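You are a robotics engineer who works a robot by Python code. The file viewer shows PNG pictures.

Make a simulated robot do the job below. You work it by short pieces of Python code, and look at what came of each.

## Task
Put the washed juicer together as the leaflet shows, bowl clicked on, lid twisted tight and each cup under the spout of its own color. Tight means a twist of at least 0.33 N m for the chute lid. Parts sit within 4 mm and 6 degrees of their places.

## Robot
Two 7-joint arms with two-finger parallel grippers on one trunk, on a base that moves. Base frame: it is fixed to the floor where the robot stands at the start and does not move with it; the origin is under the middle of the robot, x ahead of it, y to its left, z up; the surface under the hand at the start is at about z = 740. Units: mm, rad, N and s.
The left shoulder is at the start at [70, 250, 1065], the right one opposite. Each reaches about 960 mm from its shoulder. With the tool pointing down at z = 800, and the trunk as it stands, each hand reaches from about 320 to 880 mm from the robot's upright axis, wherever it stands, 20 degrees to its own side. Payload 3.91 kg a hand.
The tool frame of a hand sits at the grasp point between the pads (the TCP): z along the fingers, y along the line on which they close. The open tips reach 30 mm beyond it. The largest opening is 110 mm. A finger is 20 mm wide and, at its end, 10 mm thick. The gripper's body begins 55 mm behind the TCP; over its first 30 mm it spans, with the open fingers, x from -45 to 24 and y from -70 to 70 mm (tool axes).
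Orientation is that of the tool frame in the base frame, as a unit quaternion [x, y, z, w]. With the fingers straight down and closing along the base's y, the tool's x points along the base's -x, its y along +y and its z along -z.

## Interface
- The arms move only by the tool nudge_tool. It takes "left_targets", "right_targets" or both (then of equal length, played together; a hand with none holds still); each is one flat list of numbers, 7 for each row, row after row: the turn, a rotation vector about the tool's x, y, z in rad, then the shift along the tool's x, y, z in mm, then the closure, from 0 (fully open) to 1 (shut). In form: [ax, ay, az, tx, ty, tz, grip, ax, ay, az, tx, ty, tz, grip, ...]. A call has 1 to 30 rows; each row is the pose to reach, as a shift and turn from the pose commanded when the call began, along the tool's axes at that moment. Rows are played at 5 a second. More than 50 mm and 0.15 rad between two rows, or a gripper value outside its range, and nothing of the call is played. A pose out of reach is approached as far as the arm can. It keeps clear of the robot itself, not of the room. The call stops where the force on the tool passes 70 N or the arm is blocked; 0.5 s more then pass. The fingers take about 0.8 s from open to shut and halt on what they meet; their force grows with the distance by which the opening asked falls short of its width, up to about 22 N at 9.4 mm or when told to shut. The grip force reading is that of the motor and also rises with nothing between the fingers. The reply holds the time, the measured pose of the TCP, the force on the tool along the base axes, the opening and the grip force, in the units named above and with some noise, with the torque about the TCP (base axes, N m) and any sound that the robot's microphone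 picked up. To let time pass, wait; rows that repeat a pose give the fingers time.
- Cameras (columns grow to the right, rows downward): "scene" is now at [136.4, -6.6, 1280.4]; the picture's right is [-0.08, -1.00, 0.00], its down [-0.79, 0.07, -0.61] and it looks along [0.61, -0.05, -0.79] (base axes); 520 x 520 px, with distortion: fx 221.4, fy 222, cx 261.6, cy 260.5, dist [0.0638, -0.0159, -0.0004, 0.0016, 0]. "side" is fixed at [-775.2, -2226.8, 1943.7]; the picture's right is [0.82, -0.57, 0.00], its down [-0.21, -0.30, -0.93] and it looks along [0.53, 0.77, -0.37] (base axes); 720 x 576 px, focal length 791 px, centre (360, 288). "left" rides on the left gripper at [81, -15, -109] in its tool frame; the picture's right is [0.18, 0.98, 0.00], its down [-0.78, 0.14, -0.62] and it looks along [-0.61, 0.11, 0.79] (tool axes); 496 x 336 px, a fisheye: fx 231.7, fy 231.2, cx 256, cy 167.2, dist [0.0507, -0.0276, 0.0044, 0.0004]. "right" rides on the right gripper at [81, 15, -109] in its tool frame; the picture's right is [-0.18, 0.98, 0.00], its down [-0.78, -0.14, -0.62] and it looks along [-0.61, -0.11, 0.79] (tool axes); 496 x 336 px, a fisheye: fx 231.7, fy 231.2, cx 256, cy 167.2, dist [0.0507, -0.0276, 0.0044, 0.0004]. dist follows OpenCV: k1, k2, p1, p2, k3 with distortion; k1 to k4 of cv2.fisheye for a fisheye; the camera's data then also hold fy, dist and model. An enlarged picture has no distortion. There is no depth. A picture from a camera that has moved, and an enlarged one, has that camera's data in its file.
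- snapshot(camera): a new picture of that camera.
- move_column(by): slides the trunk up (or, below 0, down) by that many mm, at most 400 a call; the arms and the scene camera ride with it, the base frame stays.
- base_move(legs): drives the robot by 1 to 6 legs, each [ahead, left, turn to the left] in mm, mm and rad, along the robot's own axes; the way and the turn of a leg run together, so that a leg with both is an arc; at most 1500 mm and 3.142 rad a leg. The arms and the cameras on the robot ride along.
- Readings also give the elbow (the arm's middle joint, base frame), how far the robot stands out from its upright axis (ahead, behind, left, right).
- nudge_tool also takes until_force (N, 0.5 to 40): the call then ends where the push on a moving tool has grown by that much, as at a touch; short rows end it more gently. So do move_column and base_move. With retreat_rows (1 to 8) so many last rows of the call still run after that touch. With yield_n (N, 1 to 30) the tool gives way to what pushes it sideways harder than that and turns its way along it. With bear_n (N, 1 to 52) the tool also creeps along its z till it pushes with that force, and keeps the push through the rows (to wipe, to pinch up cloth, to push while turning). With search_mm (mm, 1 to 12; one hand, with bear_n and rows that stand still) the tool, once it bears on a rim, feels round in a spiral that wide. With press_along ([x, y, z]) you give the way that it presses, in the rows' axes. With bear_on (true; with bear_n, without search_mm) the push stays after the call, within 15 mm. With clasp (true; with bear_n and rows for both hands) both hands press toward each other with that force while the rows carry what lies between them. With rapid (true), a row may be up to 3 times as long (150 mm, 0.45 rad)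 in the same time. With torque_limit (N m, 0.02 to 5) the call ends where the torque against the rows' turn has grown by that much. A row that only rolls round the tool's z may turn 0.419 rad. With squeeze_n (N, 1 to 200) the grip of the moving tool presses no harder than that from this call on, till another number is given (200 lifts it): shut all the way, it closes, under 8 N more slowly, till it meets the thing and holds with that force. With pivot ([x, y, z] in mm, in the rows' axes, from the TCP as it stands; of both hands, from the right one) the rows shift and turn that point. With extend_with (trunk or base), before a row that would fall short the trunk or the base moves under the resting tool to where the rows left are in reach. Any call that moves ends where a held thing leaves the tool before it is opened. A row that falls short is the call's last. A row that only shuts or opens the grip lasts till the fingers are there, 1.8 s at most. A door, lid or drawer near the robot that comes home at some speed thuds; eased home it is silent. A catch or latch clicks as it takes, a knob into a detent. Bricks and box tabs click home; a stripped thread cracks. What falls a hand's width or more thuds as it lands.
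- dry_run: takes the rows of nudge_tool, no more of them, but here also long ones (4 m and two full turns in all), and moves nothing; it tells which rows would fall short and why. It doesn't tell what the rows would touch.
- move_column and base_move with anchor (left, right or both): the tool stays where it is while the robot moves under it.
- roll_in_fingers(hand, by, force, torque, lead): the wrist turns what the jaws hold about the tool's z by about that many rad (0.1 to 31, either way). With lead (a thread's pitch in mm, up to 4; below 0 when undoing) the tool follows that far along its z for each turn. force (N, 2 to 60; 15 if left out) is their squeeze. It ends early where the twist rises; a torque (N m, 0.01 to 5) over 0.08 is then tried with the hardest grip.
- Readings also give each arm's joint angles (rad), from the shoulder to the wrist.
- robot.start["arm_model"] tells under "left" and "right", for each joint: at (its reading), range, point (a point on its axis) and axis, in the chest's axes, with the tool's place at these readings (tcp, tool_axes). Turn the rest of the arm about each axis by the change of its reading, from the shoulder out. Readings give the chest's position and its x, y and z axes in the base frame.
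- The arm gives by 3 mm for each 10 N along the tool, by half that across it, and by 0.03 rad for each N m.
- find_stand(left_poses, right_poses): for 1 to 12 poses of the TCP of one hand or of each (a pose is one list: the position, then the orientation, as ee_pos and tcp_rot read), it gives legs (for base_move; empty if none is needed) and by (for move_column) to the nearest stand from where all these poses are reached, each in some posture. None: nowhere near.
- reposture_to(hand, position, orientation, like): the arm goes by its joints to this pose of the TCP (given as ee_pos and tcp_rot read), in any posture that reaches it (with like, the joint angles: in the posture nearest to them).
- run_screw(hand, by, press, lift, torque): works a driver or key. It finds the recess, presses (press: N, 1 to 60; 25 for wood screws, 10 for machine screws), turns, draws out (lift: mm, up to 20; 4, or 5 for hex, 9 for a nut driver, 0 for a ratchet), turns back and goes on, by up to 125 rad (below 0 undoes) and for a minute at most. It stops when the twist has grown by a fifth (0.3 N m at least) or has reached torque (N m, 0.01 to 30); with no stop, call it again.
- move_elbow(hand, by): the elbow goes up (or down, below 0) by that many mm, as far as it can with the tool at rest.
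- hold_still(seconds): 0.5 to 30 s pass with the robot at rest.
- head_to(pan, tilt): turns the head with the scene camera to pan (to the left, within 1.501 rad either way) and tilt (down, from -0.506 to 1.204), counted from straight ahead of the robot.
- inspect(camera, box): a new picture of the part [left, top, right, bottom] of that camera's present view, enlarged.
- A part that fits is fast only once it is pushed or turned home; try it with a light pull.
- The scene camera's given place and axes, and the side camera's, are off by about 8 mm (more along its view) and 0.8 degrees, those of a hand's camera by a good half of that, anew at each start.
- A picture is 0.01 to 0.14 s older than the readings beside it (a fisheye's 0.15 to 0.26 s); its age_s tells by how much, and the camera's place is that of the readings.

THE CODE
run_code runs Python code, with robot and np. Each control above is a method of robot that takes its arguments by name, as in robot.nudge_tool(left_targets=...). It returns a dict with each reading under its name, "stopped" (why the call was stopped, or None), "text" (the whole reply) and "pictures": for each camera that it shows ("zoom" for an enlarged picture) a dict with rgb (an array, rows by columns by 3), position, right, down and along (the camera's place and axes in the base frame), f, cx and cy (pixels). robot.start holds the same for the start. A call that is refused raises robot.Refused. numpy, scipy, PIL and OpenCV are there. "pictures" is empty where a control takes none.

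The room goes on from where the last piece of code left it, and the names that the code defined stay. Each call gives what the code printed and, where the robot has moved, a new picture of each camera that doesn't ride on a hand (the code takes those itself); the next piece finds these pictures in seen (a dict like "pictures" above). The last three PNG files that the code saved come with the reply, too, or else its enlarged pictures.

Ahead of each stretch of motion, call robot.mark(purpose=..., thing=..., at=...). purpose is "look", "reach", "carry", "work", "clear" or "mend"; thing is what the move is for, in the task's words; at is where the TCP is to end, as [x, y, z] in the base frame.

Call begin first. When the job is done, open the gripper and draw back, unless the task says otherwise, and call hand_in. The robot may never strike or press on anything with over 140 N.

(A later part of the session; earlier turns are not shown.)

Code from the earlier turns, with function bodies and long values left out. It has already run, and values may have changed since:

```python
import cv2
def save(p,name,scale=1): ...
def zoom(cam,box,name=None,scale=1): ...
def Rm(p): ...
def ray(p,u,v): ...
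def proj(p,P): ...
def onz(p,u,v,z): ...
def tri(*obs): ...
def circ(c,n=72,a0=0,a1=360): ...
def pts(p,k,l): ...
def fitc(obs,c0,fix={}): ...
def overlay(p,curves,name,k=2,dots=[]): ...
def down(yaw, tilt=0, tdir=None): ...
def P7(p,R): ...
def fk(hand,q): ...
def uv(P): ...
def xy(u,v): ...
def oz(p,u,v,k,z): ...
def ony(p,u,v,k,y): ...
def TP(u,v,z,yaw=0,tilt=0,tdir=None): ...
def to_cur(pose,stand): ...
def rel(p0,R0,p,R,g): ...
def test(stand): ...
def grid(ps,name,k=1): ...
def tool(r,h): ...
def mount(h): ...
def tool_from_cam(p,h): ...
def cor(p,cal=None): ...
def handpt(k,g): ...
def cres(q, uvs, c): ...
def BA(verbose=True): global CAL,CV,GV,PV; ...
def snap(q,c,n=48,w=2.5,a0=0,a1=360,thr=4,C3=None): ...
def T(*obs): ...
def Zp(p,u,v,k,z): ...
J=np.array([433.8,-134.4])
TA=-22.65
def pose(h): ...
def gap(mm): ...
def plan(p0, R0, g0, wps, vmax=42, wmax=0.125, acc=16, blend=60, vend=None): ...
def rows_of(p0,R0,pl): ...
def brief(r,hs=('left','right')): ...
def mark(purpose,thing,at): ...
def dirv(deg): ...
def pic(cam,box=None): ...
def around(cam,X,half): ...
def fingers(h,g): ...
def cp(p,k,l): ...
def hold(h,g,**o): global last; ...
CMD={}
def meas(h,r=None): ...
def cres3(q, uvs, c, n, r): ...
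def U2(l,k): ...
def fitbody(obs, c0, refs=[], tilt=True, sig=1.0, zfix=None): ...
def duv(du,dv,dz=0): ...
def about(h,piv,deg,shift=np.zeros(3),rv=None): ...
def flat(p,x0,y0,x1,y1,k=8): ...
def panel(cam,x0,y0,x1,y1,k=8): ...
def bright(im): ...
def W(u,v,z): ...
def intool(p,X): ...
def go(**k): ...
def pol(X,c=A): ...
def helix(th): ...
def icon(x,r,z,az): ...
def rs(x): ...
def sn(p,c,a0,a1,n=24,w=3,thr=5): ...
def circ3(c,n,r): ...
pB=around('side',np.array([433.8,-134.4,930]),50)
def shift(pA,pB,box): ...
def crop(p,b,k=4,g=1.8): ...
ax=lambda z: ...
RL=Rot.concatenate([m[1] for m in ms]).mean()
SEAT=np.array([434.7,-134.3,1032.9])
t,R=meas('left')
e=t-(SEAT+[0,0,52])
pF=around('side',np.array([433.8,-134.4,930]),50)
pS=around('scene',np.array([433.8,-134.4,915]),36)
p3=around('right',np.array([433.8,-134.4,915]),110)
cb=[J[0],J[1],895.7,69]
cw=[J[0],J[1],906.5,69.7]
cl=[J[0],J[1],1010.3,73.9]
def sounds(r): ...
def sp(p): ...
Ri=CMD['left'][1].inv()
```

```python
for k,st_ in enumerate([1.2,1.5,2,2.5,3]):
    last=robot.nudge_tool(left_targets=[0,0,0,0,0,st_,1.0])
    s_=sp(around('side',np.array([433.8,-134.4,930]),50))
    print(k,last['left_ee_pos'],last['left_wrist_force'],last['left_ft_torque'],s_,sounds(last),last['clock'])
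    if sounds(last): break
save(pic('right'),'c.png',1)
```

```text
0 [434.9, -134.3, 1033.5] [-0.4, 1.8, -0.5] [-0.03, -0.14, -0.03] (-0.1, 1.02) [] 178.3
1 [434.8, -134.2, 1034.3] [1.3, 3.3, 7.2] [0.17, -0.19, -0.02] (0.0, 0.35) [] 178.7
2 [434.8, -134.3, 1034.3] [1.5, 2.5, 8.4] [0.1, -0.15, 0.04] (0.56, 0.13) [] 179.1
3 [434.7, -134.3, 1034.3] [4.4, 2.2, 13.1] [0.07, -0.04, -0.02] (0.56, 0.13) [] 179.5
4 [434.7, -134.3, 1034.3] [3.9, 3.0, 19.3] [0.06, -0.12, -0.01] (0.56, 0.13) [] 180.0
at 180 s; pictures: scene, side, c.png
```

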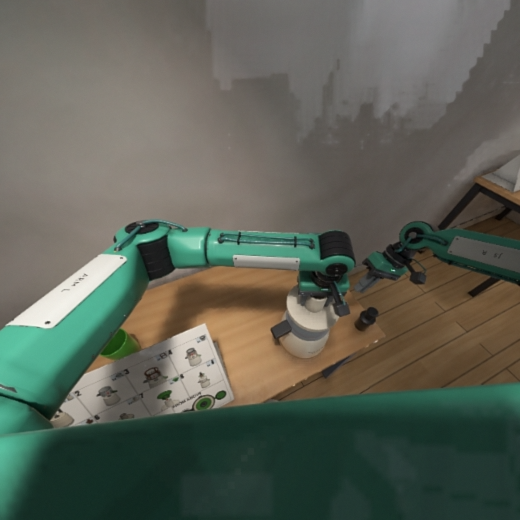

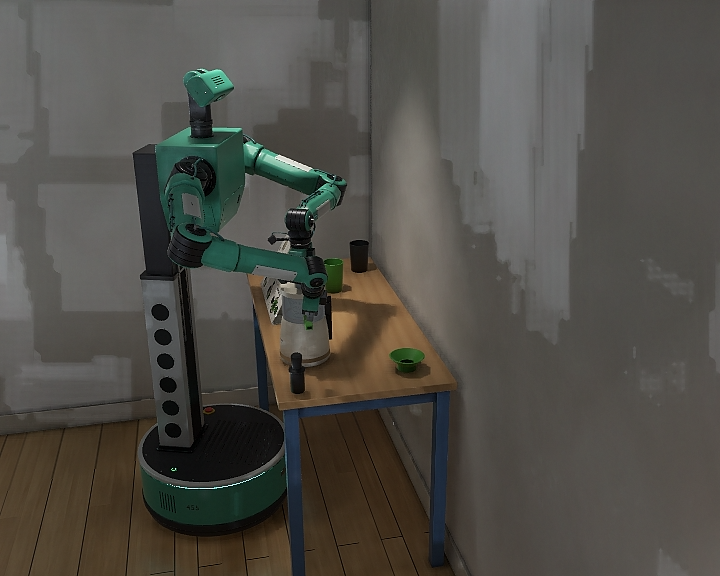

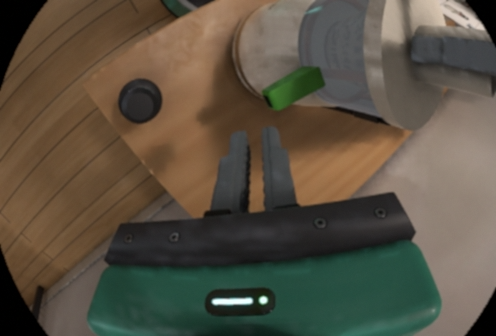

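```python
for tot in (1.55,1.7,1.85):
    rows=[]
    for f in np.array([.06,.2,.38,.56,.74,.9,1.0]): rows+=[0,0,-tot*f,0,0,-5*f,1.0]
    print(tot,robot.dry_run(left_targets=[float(x) for x in rows])['text'])
print(pic('right')['position'],uv(pic('right')['position']))
```

```text
1.55 every row is in reach
1.7 every row is in reach
1.85 left hand would fall short: row 7 (row 7: joint 6, 7 at its end (1 is at the shoulder); short by 3.0 mm and 0.122 rad; another posture of the arm reaches the last pose; with extend_with the robot looks for a place from which the rows are in reach)
[ 283.3 -295.9 1098.6] [ -76.7 -207. ]
at 180 s; pictures: scene, side
```

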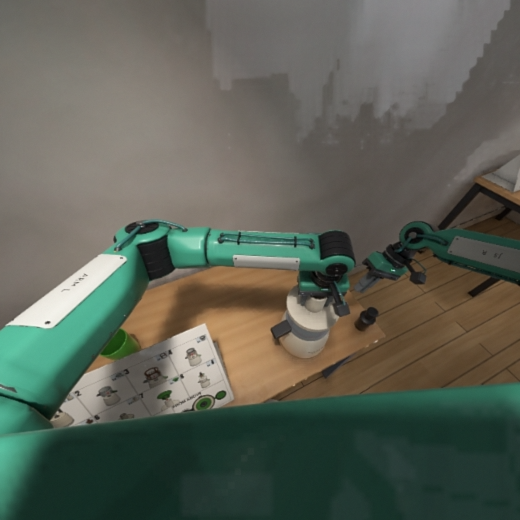

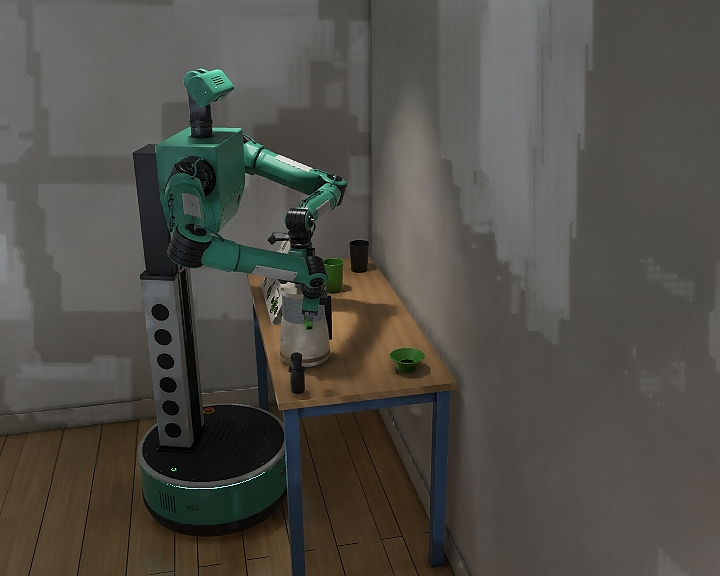

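```python
mark('mend','chute lid',SEAT+[0,0,3])
rows=[]; tot=1.68
for f in np.array([.05,.16,.31,.47,.63,.78,.92,1.0]): rows+=[0,0,-tot*f,0,0,-5*f,1.0]
last=robot.nudge_tool(left_targets=[float(x) for x in rows])
brief(last,['left'])
pG=around('side',np.array([433.8,-134.4,930]),50); save(pG,'b.png',1); print(sp(pG), meas('left')[0])
```

```text
left pos [432.6, -135.6, 1036.6] F [1.5, -2.6, 13.2] T [0.49, 0.07, -0.12] gap 52.9 gf 22.1 q [0.794, -0.182, -1.182, 1.627, 0.738, -2.012, 3.011] elbow [621.4, 153.8, 1082.7]
stopped: None | clock 182.1 | ["left joints allow a turn about the tool's z of: [6.283, 0.0]"]
(1.03, 0.03) [ 433.23 -134.78 1035.86]
at 182 s; pictures: scene, side, b.png
```

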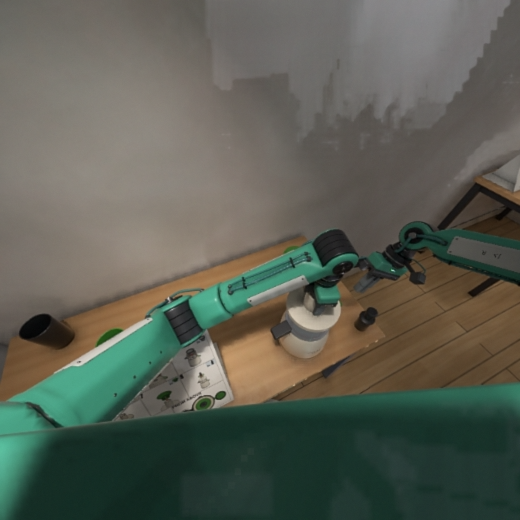

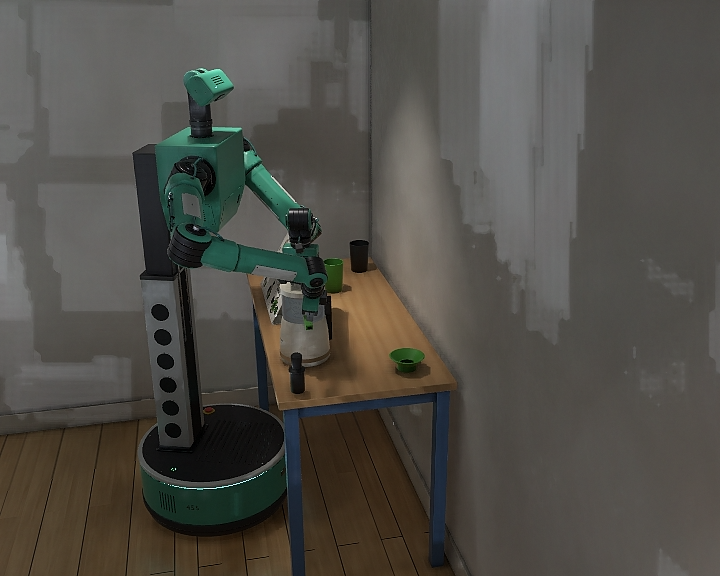

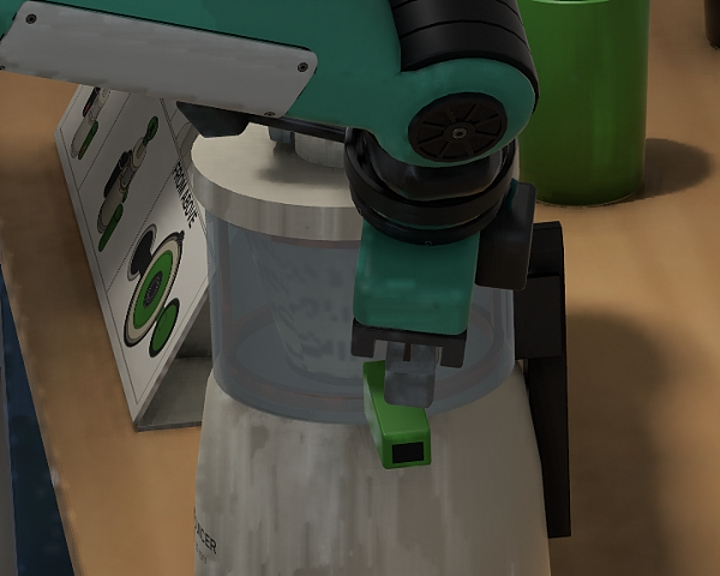

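```python
mark('mend','chute lid',SEAT+[0,0,28])
rows=[]
for s in [3,7,13,22,31]: rows+=[0,0,0,0,0,-s,1.0]
last=robot.nudge_tool(left_targets=[float(x) for x in rows])
brief(last,['left'])
pG=around('side',np.array([433.8,-134.4,930]),50); save(pG,'b.png',1); print(sp(pG), meas('left')[0])
CMD['left']=meas('left')
```

```text
left pos [433.7, -135.7, 1041.1] F [0.3, 0.7, -1.8] T [0.03, -0.01, 0.03] gap 52.9 gf 21.4 q [0.796, -0.183, -1.176, 1.637, 0.737, -2.019, 3.012] elbow [617.1, 153.4, 1083.6]
stopped: None | clock 183.1 | ['left hand out of reach, approached as far as the arm can: row 4 (row 4: joint 6, 7 at its end (1 is at the shoulder); short by 10.0 mm and 0.0 rad)', "left joints allow a turn about the tool's z of: [6.283, 0.0]"]
(1.01, 0.03) [ 433.84 -135.65 1040.18]
at 183 s; pictures: scene, side, b.png
```

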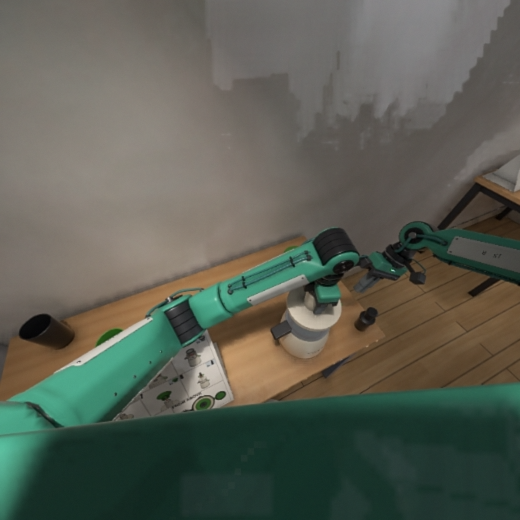

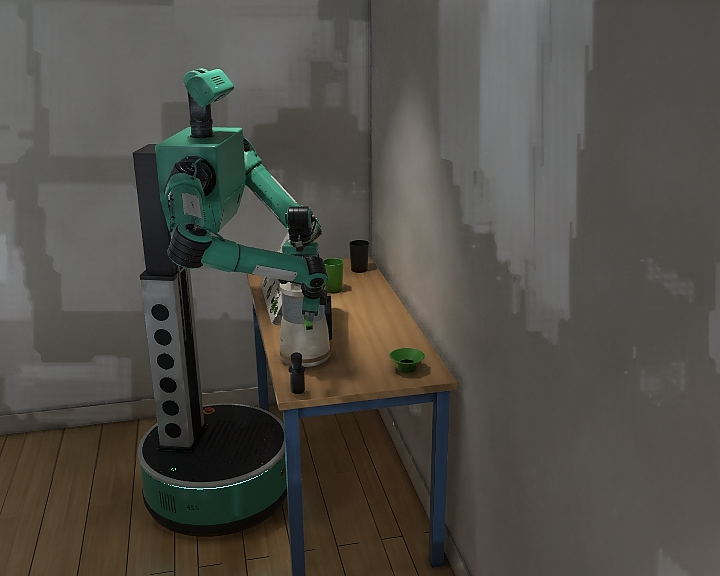

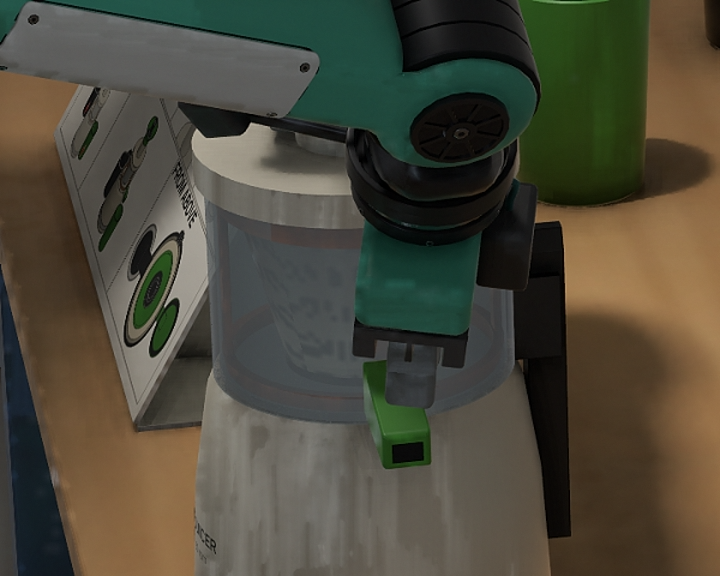

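```python
t0,R0=CMD['left']; yaw0=np.degrees(np.arctan2(*(R0.apply([-1,0,0])[[1,0]]))); print(yaw0)
LH=W(30,125,1100)
mark('mend','chute lid',LH)
go(left=[(t0+[0,0,10],down(yaw0-12),1.0,8),(t0+[0,0,50],down(yaw0-35),1.0,25),(LH,down(0),1.0)])
pS=around('scene',np.array([433.8,-134.4,980]),40); save(pS,'a.png',2)
pG=around('side',np.array([433.8,-134.4,930]),50); save(pG,'b.png',1); print(sp(pG))
p3=around('right',np.array([433.8,-134.4,985]),110); save(p3,'c.png',2)
```

```text
47.1156910068858
left pos [509.3, -28.7, 1099.9] F [0.3, -0.1, -1.1] T [-0.02, 0.02, -0.01] gap 52.9 gf 21.8 q [1.257, 0.209, -1.454, 2.023, 1.312, -1.744, 2.512] elbow [792.2, 206.1, 1233.0]
stopped: None | clock 185.5 | ["left joints allow a turn about the tool's z of: [5.411, -0.524]"]
left meas [ 509.64  -28.98 1099.13] err [ 0.02  1.61 -0.87] [0.11 0.32 0.14]
(1.01, 0.03)
at 186 s; pictures: scene, side, a.png, b.png, c.png
```

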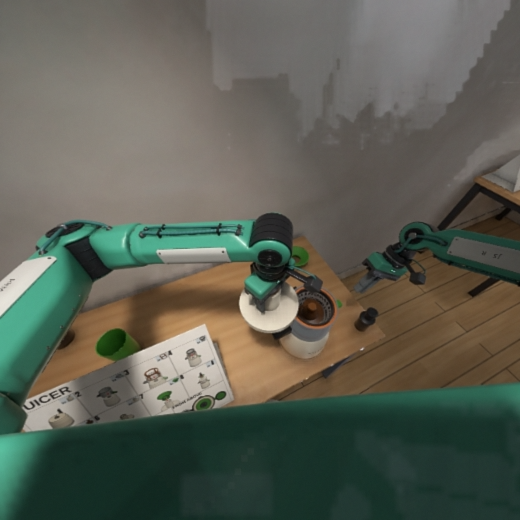

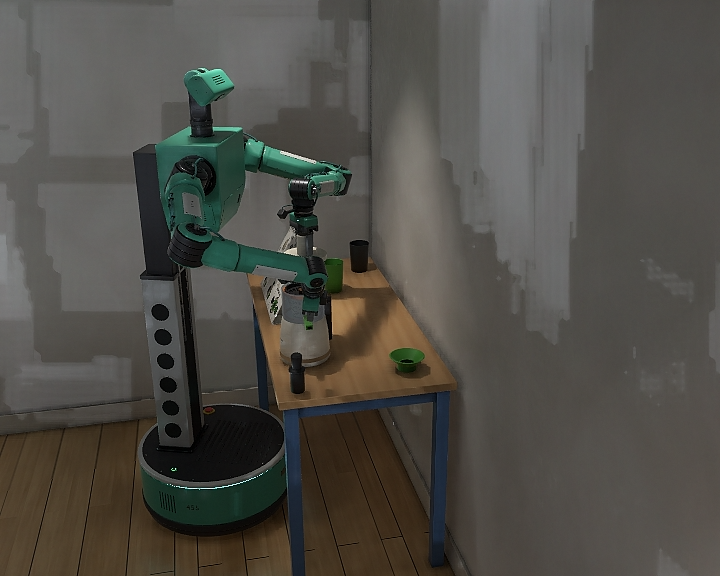

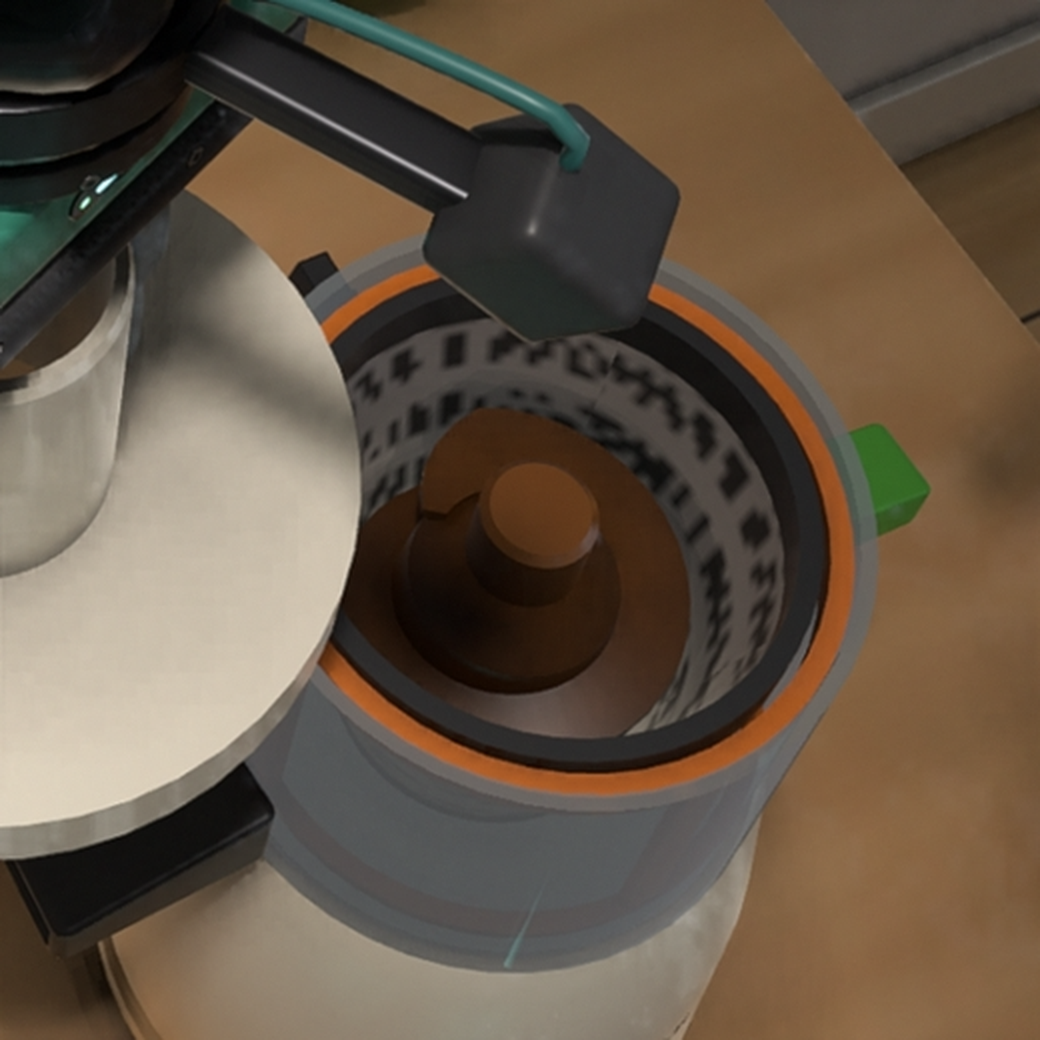

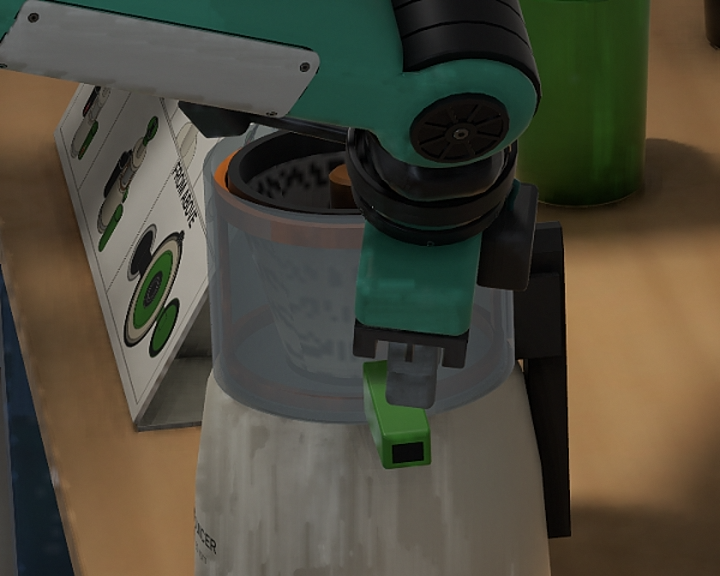

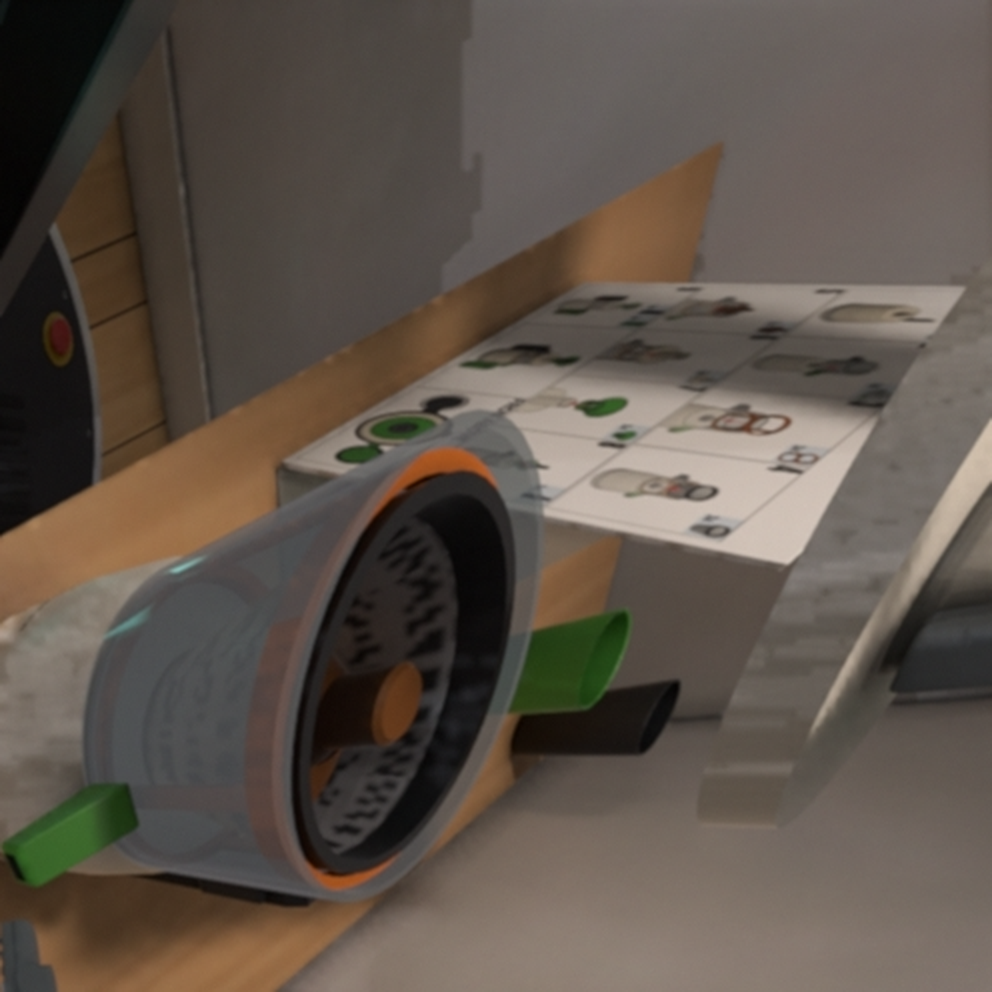

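```python
cs=[[J[0],J[1],995.5,69.5],[J[0],J[1],995.5,66],[J[0],J[1],987,64.5],[J[0],J[1],990,57],[J[0],J[1],990,51]]
overlay(cor(pS),[circ(c) for c in cs],'a.png',2)
overlay(cor(p3),[circ(c) for c in cs],'c.png',2)
overlay(cor(pG),[circ(c) for c in cs],'b.png',2)
```

```text
at 186 s; pictures: a.png, c.png, b.png
```

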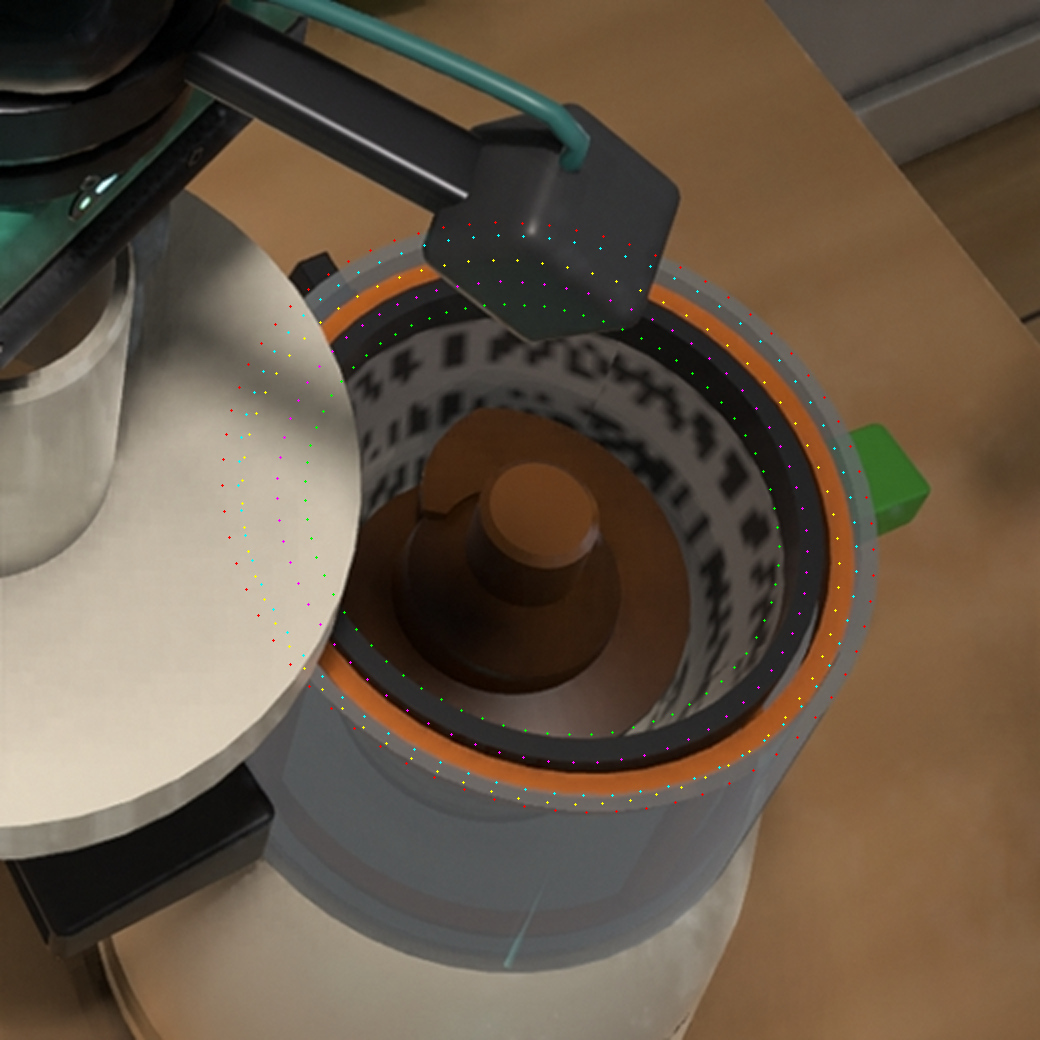

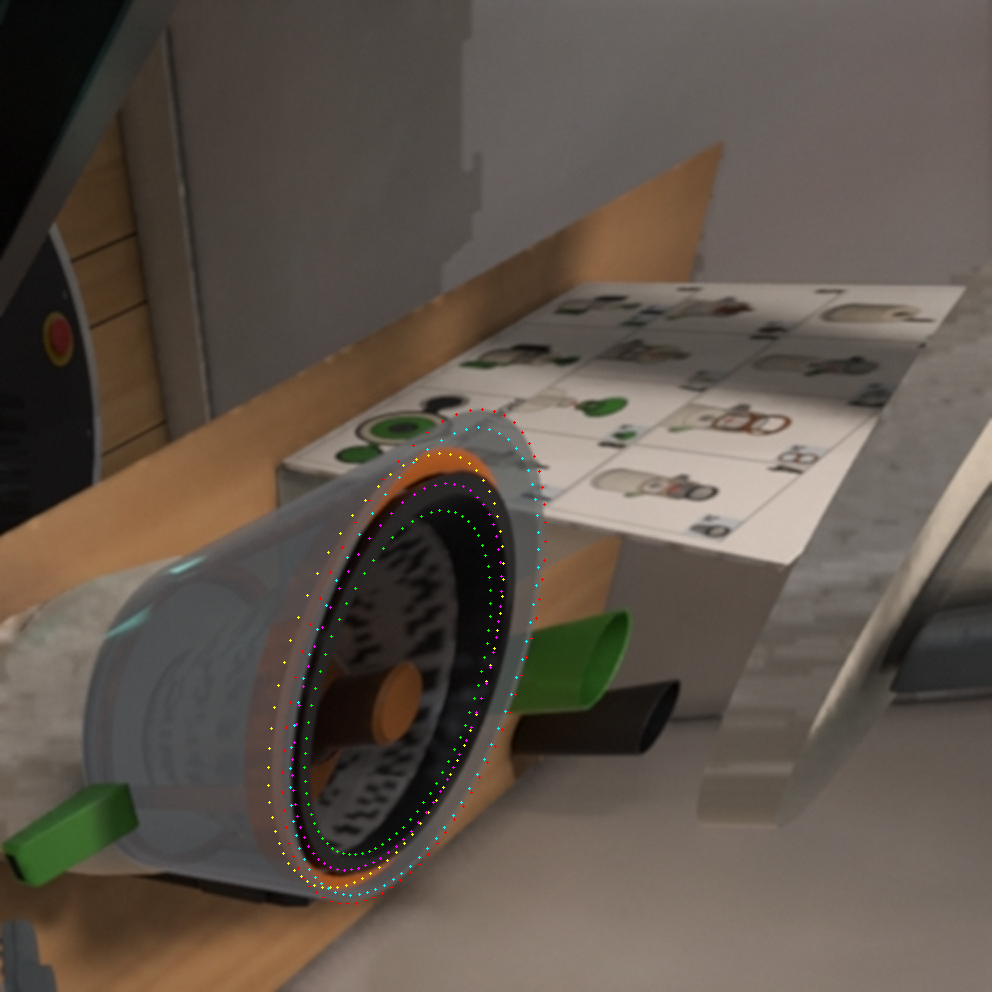

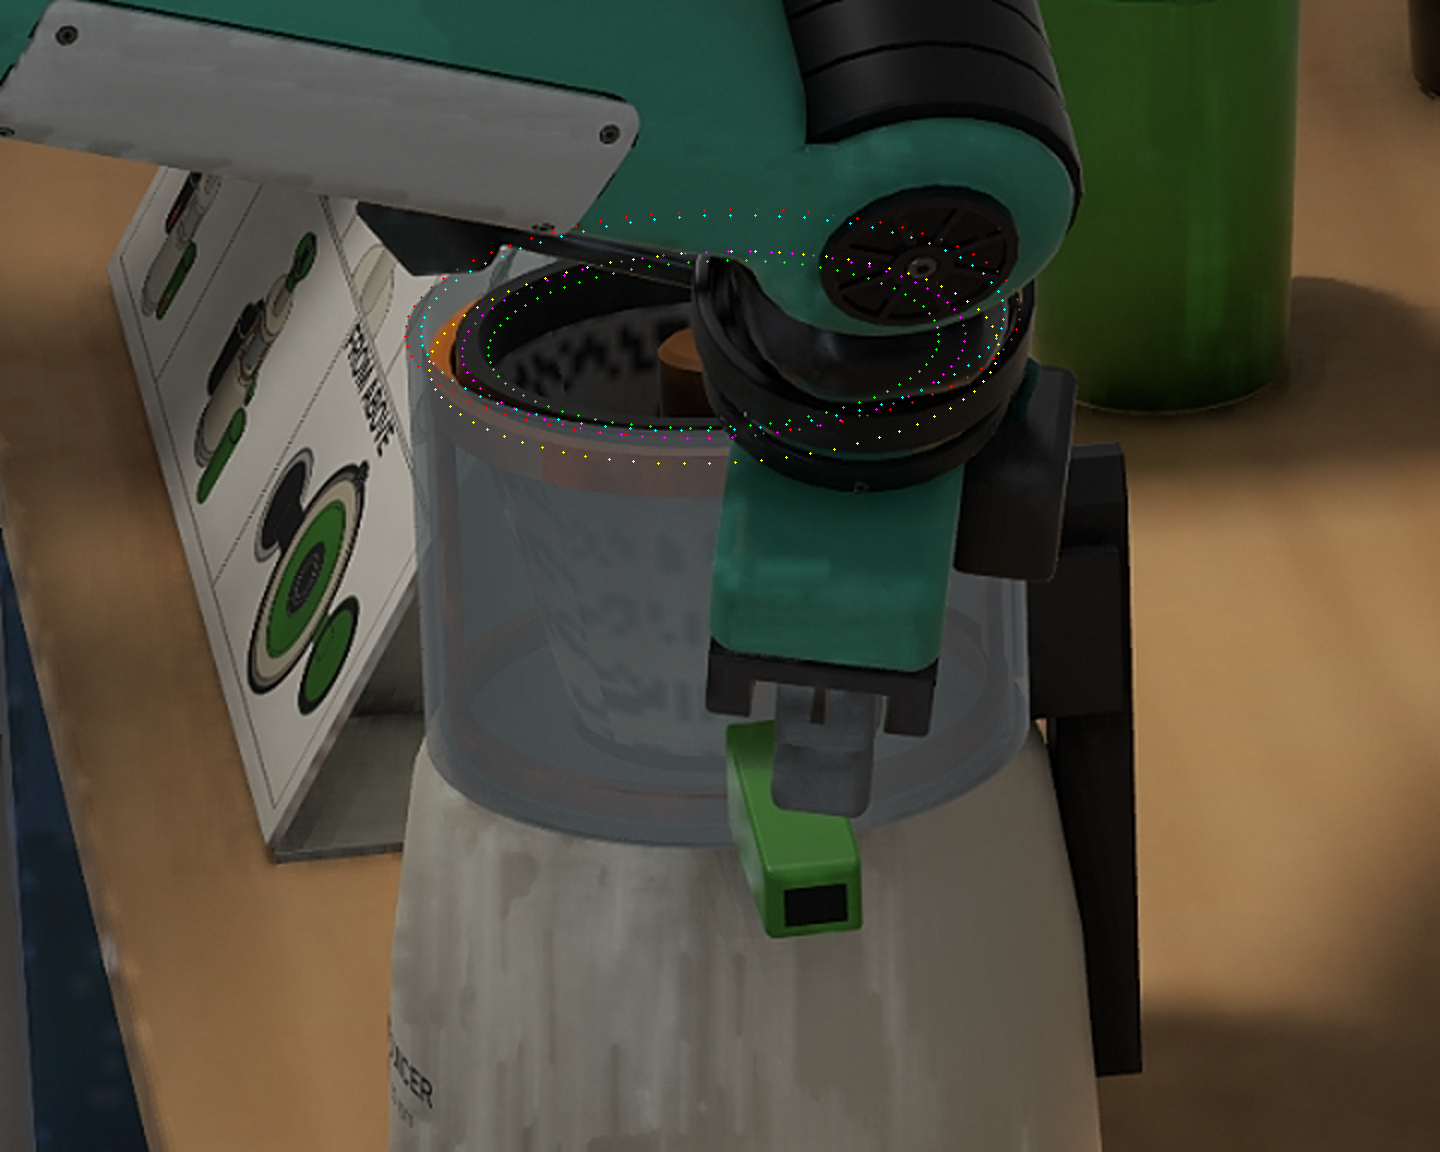

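```python
Rp=down(TA-12)
PR=W(0,-70,995.5+30)
mark('mend','bowl',PR)
go(right=[(W(0,-150,1050),down(TA-14,15,TA+90),gap(5),35),(PR+[0,0,22],Rp,1.0,14),(PR+[0,0,7],Rp,1.0)])
p3=around('right',W(0,-68,995),70); save(p3,'c.png',2)
pG=around('side',np.array([433.8,-134.4,930]),50); save(pG,'b.png',1); print(sp(pG))
```

```text
right pos [406.5, -198.4, 1031.9] F [-1.3, -0.3, -0.1] T [0.01, -0.01, -0.01] gap 0.1 gf 17.7 q [1.26, 1.023, -1.606, 2.22, -1.885, 1.429, -2.046] elbow [73.1, -347.6, 1283.3]
stopped: None | clock 187.3 | ["right joints allow a turn about the tool's z of: [5.236, -0.873]"]
right meas [ 405.88 -198.17 1032.19] err [-0.97  0.83 -0.31] [ 0.16 -0.08 -0.25]
(1.02, 0.03)
at 187 s; pictures: scene, side, c.png, b.png
```

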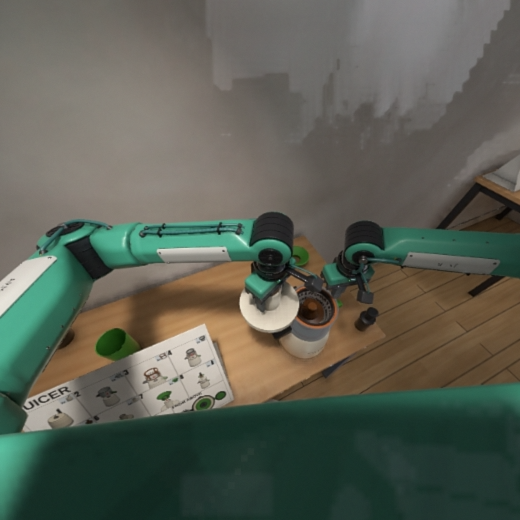

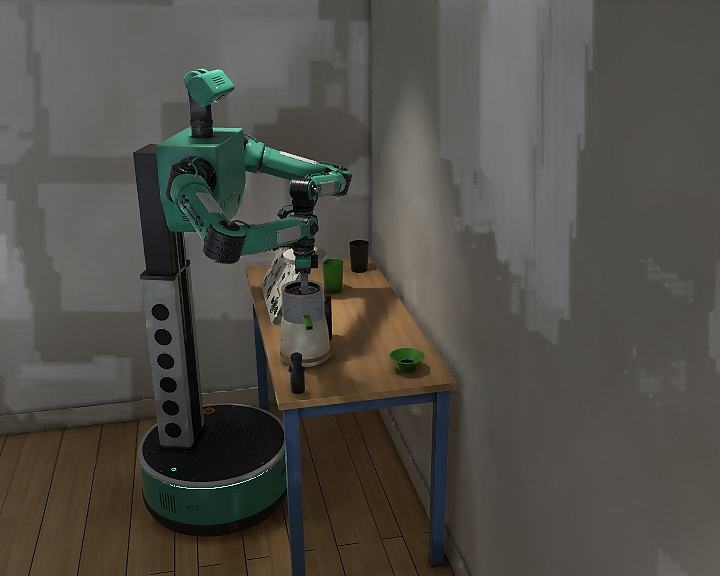

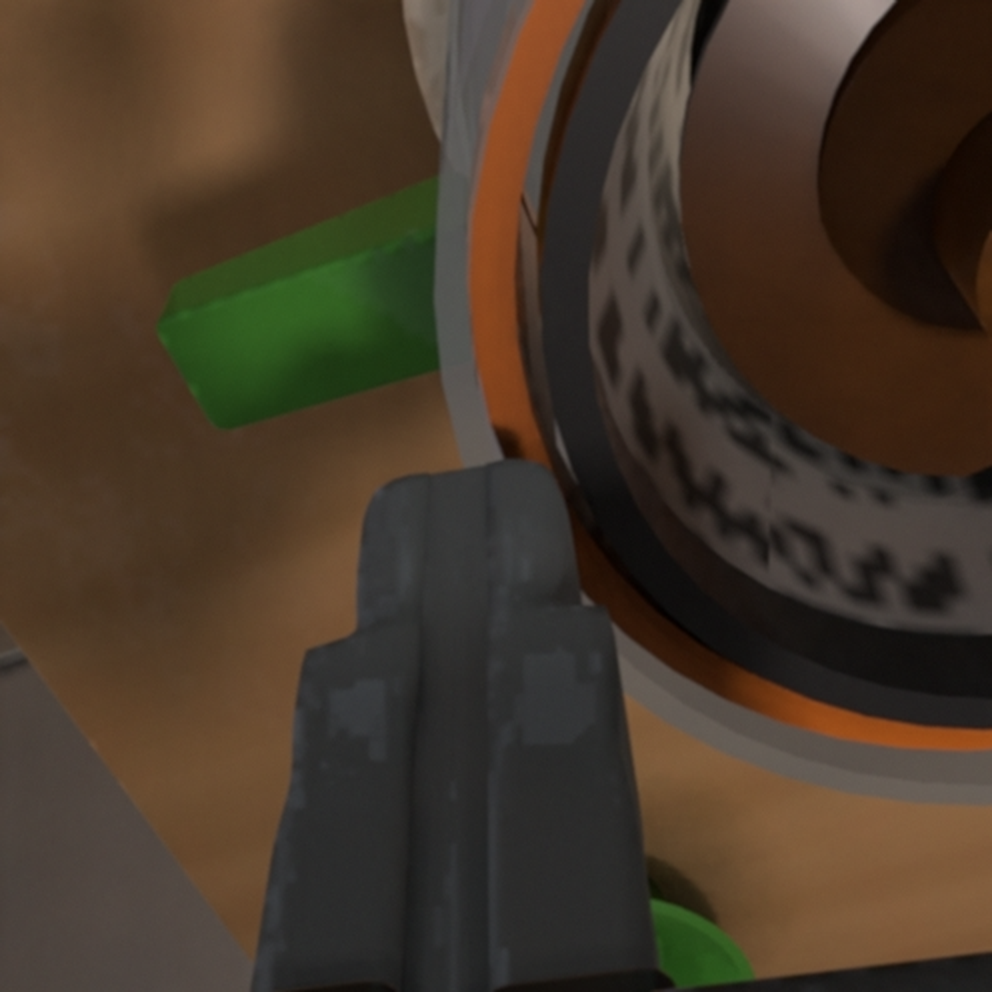

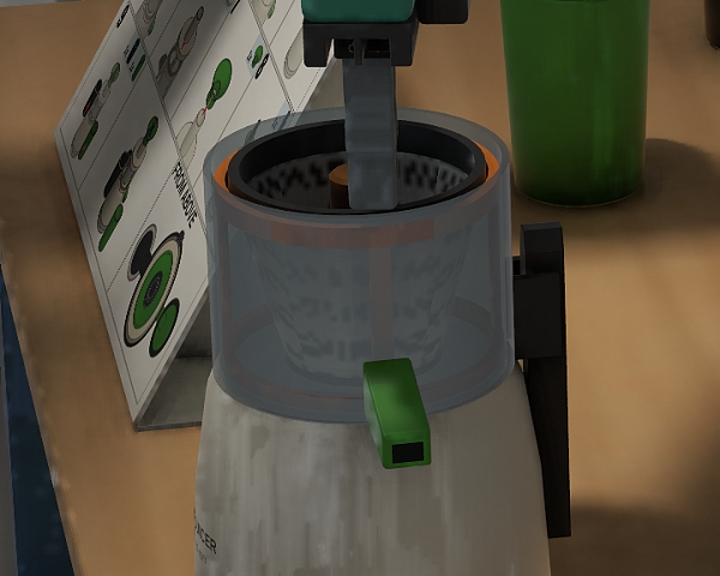

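```python
mark('mend','bowl',PR)
rows=[]
for s in np.arange(1,10)*2.5: rows+=[0,0,0,0,0,float(s),1.0]
last=robot.nudge_tool(right_targets=rows,until_force=18)
brief(last,['right'])
pG=around('side',np.array([433.8,-134.4,930]),50); save(pG,'b.png',1); print(sp(pG))
CMD['right']=meas('right'); print(CMD['right'][0])
```

```text
right pos [408.4, -200.2, 1025.1] F [0.2, 0.0, 3.5] T [0.0, 0.0, 0.03] gap 0.1 gf 17.4 q [1.248, 1.018, -1.607, 2.204, -1.895, 1.421, -2.053] elbow [76.2, -348.4, 1278.8]
stopped: stopped in row 7 (right hand): the force on the tool changed by as much as was asked; the commanded pose now lies on the row's line, as far along as the tool got | clock 189.2 | ["right joints allow a turn about the tool's z of: [5.236, -0.873]", "stopped in row 7 (right hand): the force on the tool changed by as much as was asked; the commanded pose now lies on the row's line, as far along as the tool got"]
(1.21, 0.04)
[ 407.67 -199.57 1026.18]
at 189 s; pictures: scene, side, b.png
```

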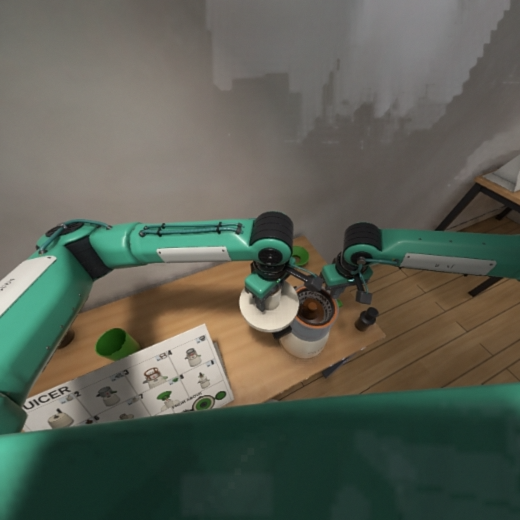

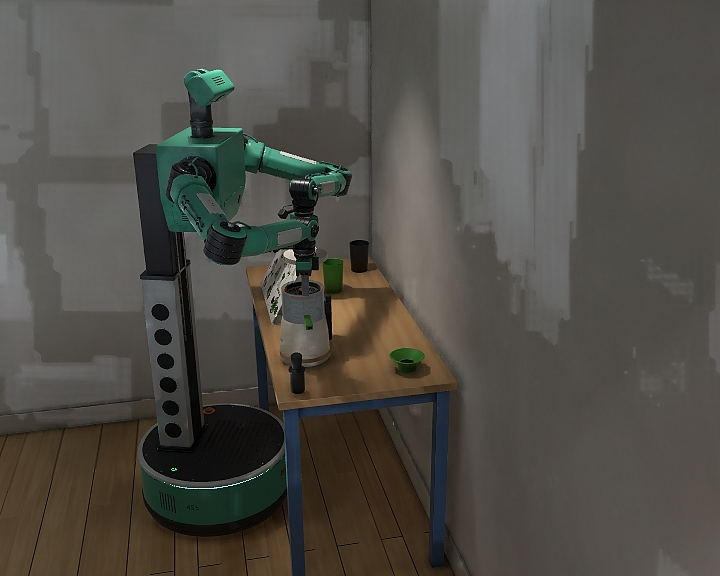

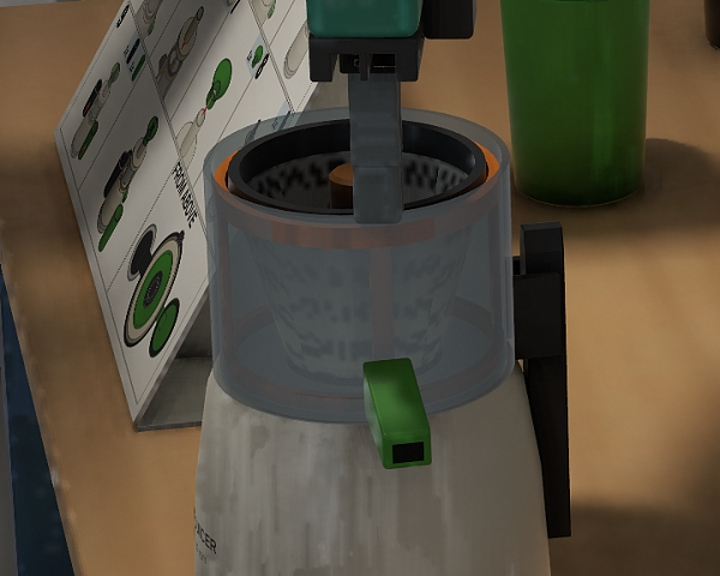

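```python
RgS=down(TA-90,25,TA+90); RbS=down(TA-90,25,TA-90)
GS=W(1.0,-107,920); BS=W(-1.0,107,920)
zg=RgS.apply([0,0,1]); zb=RbS.apply([0,0,1])
LT=W(205,145,789)
tr=CMD['right'][0]
wl=[(W(200,143,1080),down(-25),1.0,90),(LT,down(-50),1.0)]
wr=[(tr+[0,0,22],Rp,1.0,12),(W(1,-150,1035),down(TA-70,20,TA+90),gap(40),40),(GS-zg*50,RgS,gap(46))]
go(left=wl,right=wr,dry=True,pk=dict(vend=8))
r=robot.find_stand(left_poses=[[*BS,*RbS.as_quat()],[*(BS+[0,0,60]),*RbS.as_quat()]],right_poses=[[*GS,*RgS.as_quat()],[*(GS+[0,0,60]),*RgS.as_quat()]]); print(r if r is None else {k:v for k,v in r.items() if k in('legs','by','text')})
```

```text
DRY 16 rows: every row is in reach
{'text': 'legs: []\nby: 0.0', 'legs': [], 'by': 0.0}
at 189 s; pictures: scene, side
```

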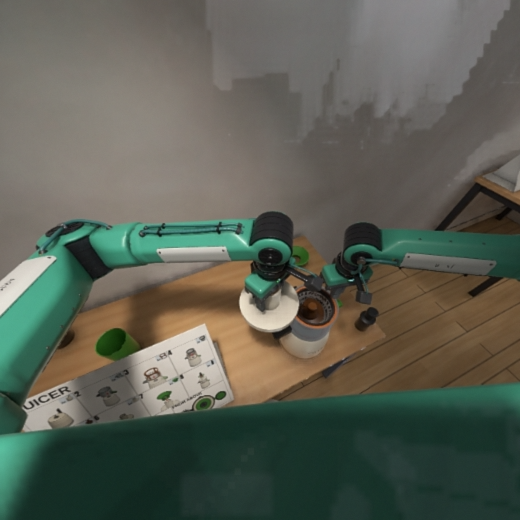

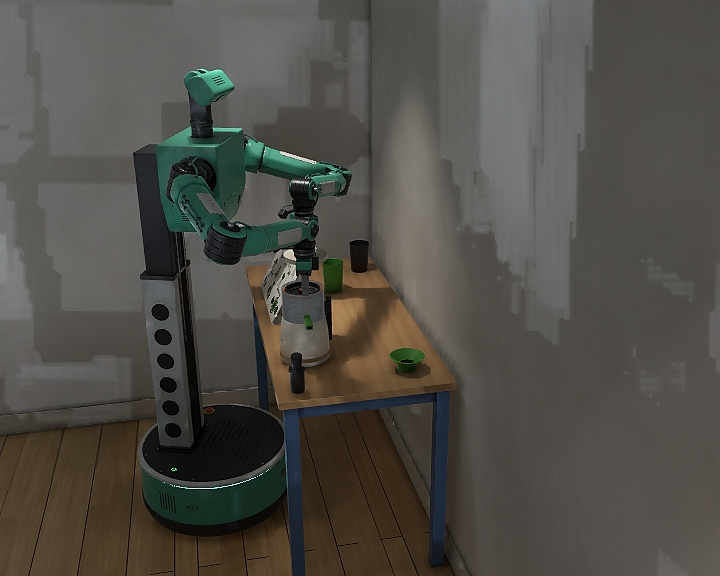

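```python
mark('mend','chute lid',LT)
go(left=wl,right=wr,pk=dict(vend=8))
p3=around('right',W(0,-100,915),90); save(p3,'c.png',2)
pL=around('side',W(205,145,770),45); save(pL,'b.png',1)
print(uv(last['left_elbow']))
```

```text
left pos [679.5, -81.5, 789.3] F [0.0, -0.2, 1.7] T [-0.15, -0.11, -0.04] gap 52.9 gf 22.0 q [0.993, 0.244, -1.695, 1.257, 1.079, -1.169, 1.016] elbow [766.1, 251.0, 1133.6]
right pos [383.9, -253.5, 964.0] F [0.6, 0.6, 0.1] T [-0.02, 0.01, 0.01] gap 46.2 gf 0.1 q [1.065, 1.173, -1.539, 1.923, -1.485, 1.073, -1.286] elbow [4.6, -327.2, 1267.1]
stopped: None | clock 192.9 | ["left joints allow a turn about the tool's z of: [4.014, -2.618]", "right joints allow a turn about the tool's z of: [4.189, -1.571]"]
left meas [680.01 -80.66 789.01] err [ 1.18 -1.13  0.01] [-0.1  -0.02  0.16]
right meas [ 384.19 -253.34  964.64] err [-1.19 -0.31 -0.67] [-0.48  0.01  0.2 ]
[158.25 483.64]
at 193 s; pictures: scene, side, c.png, b.png
```

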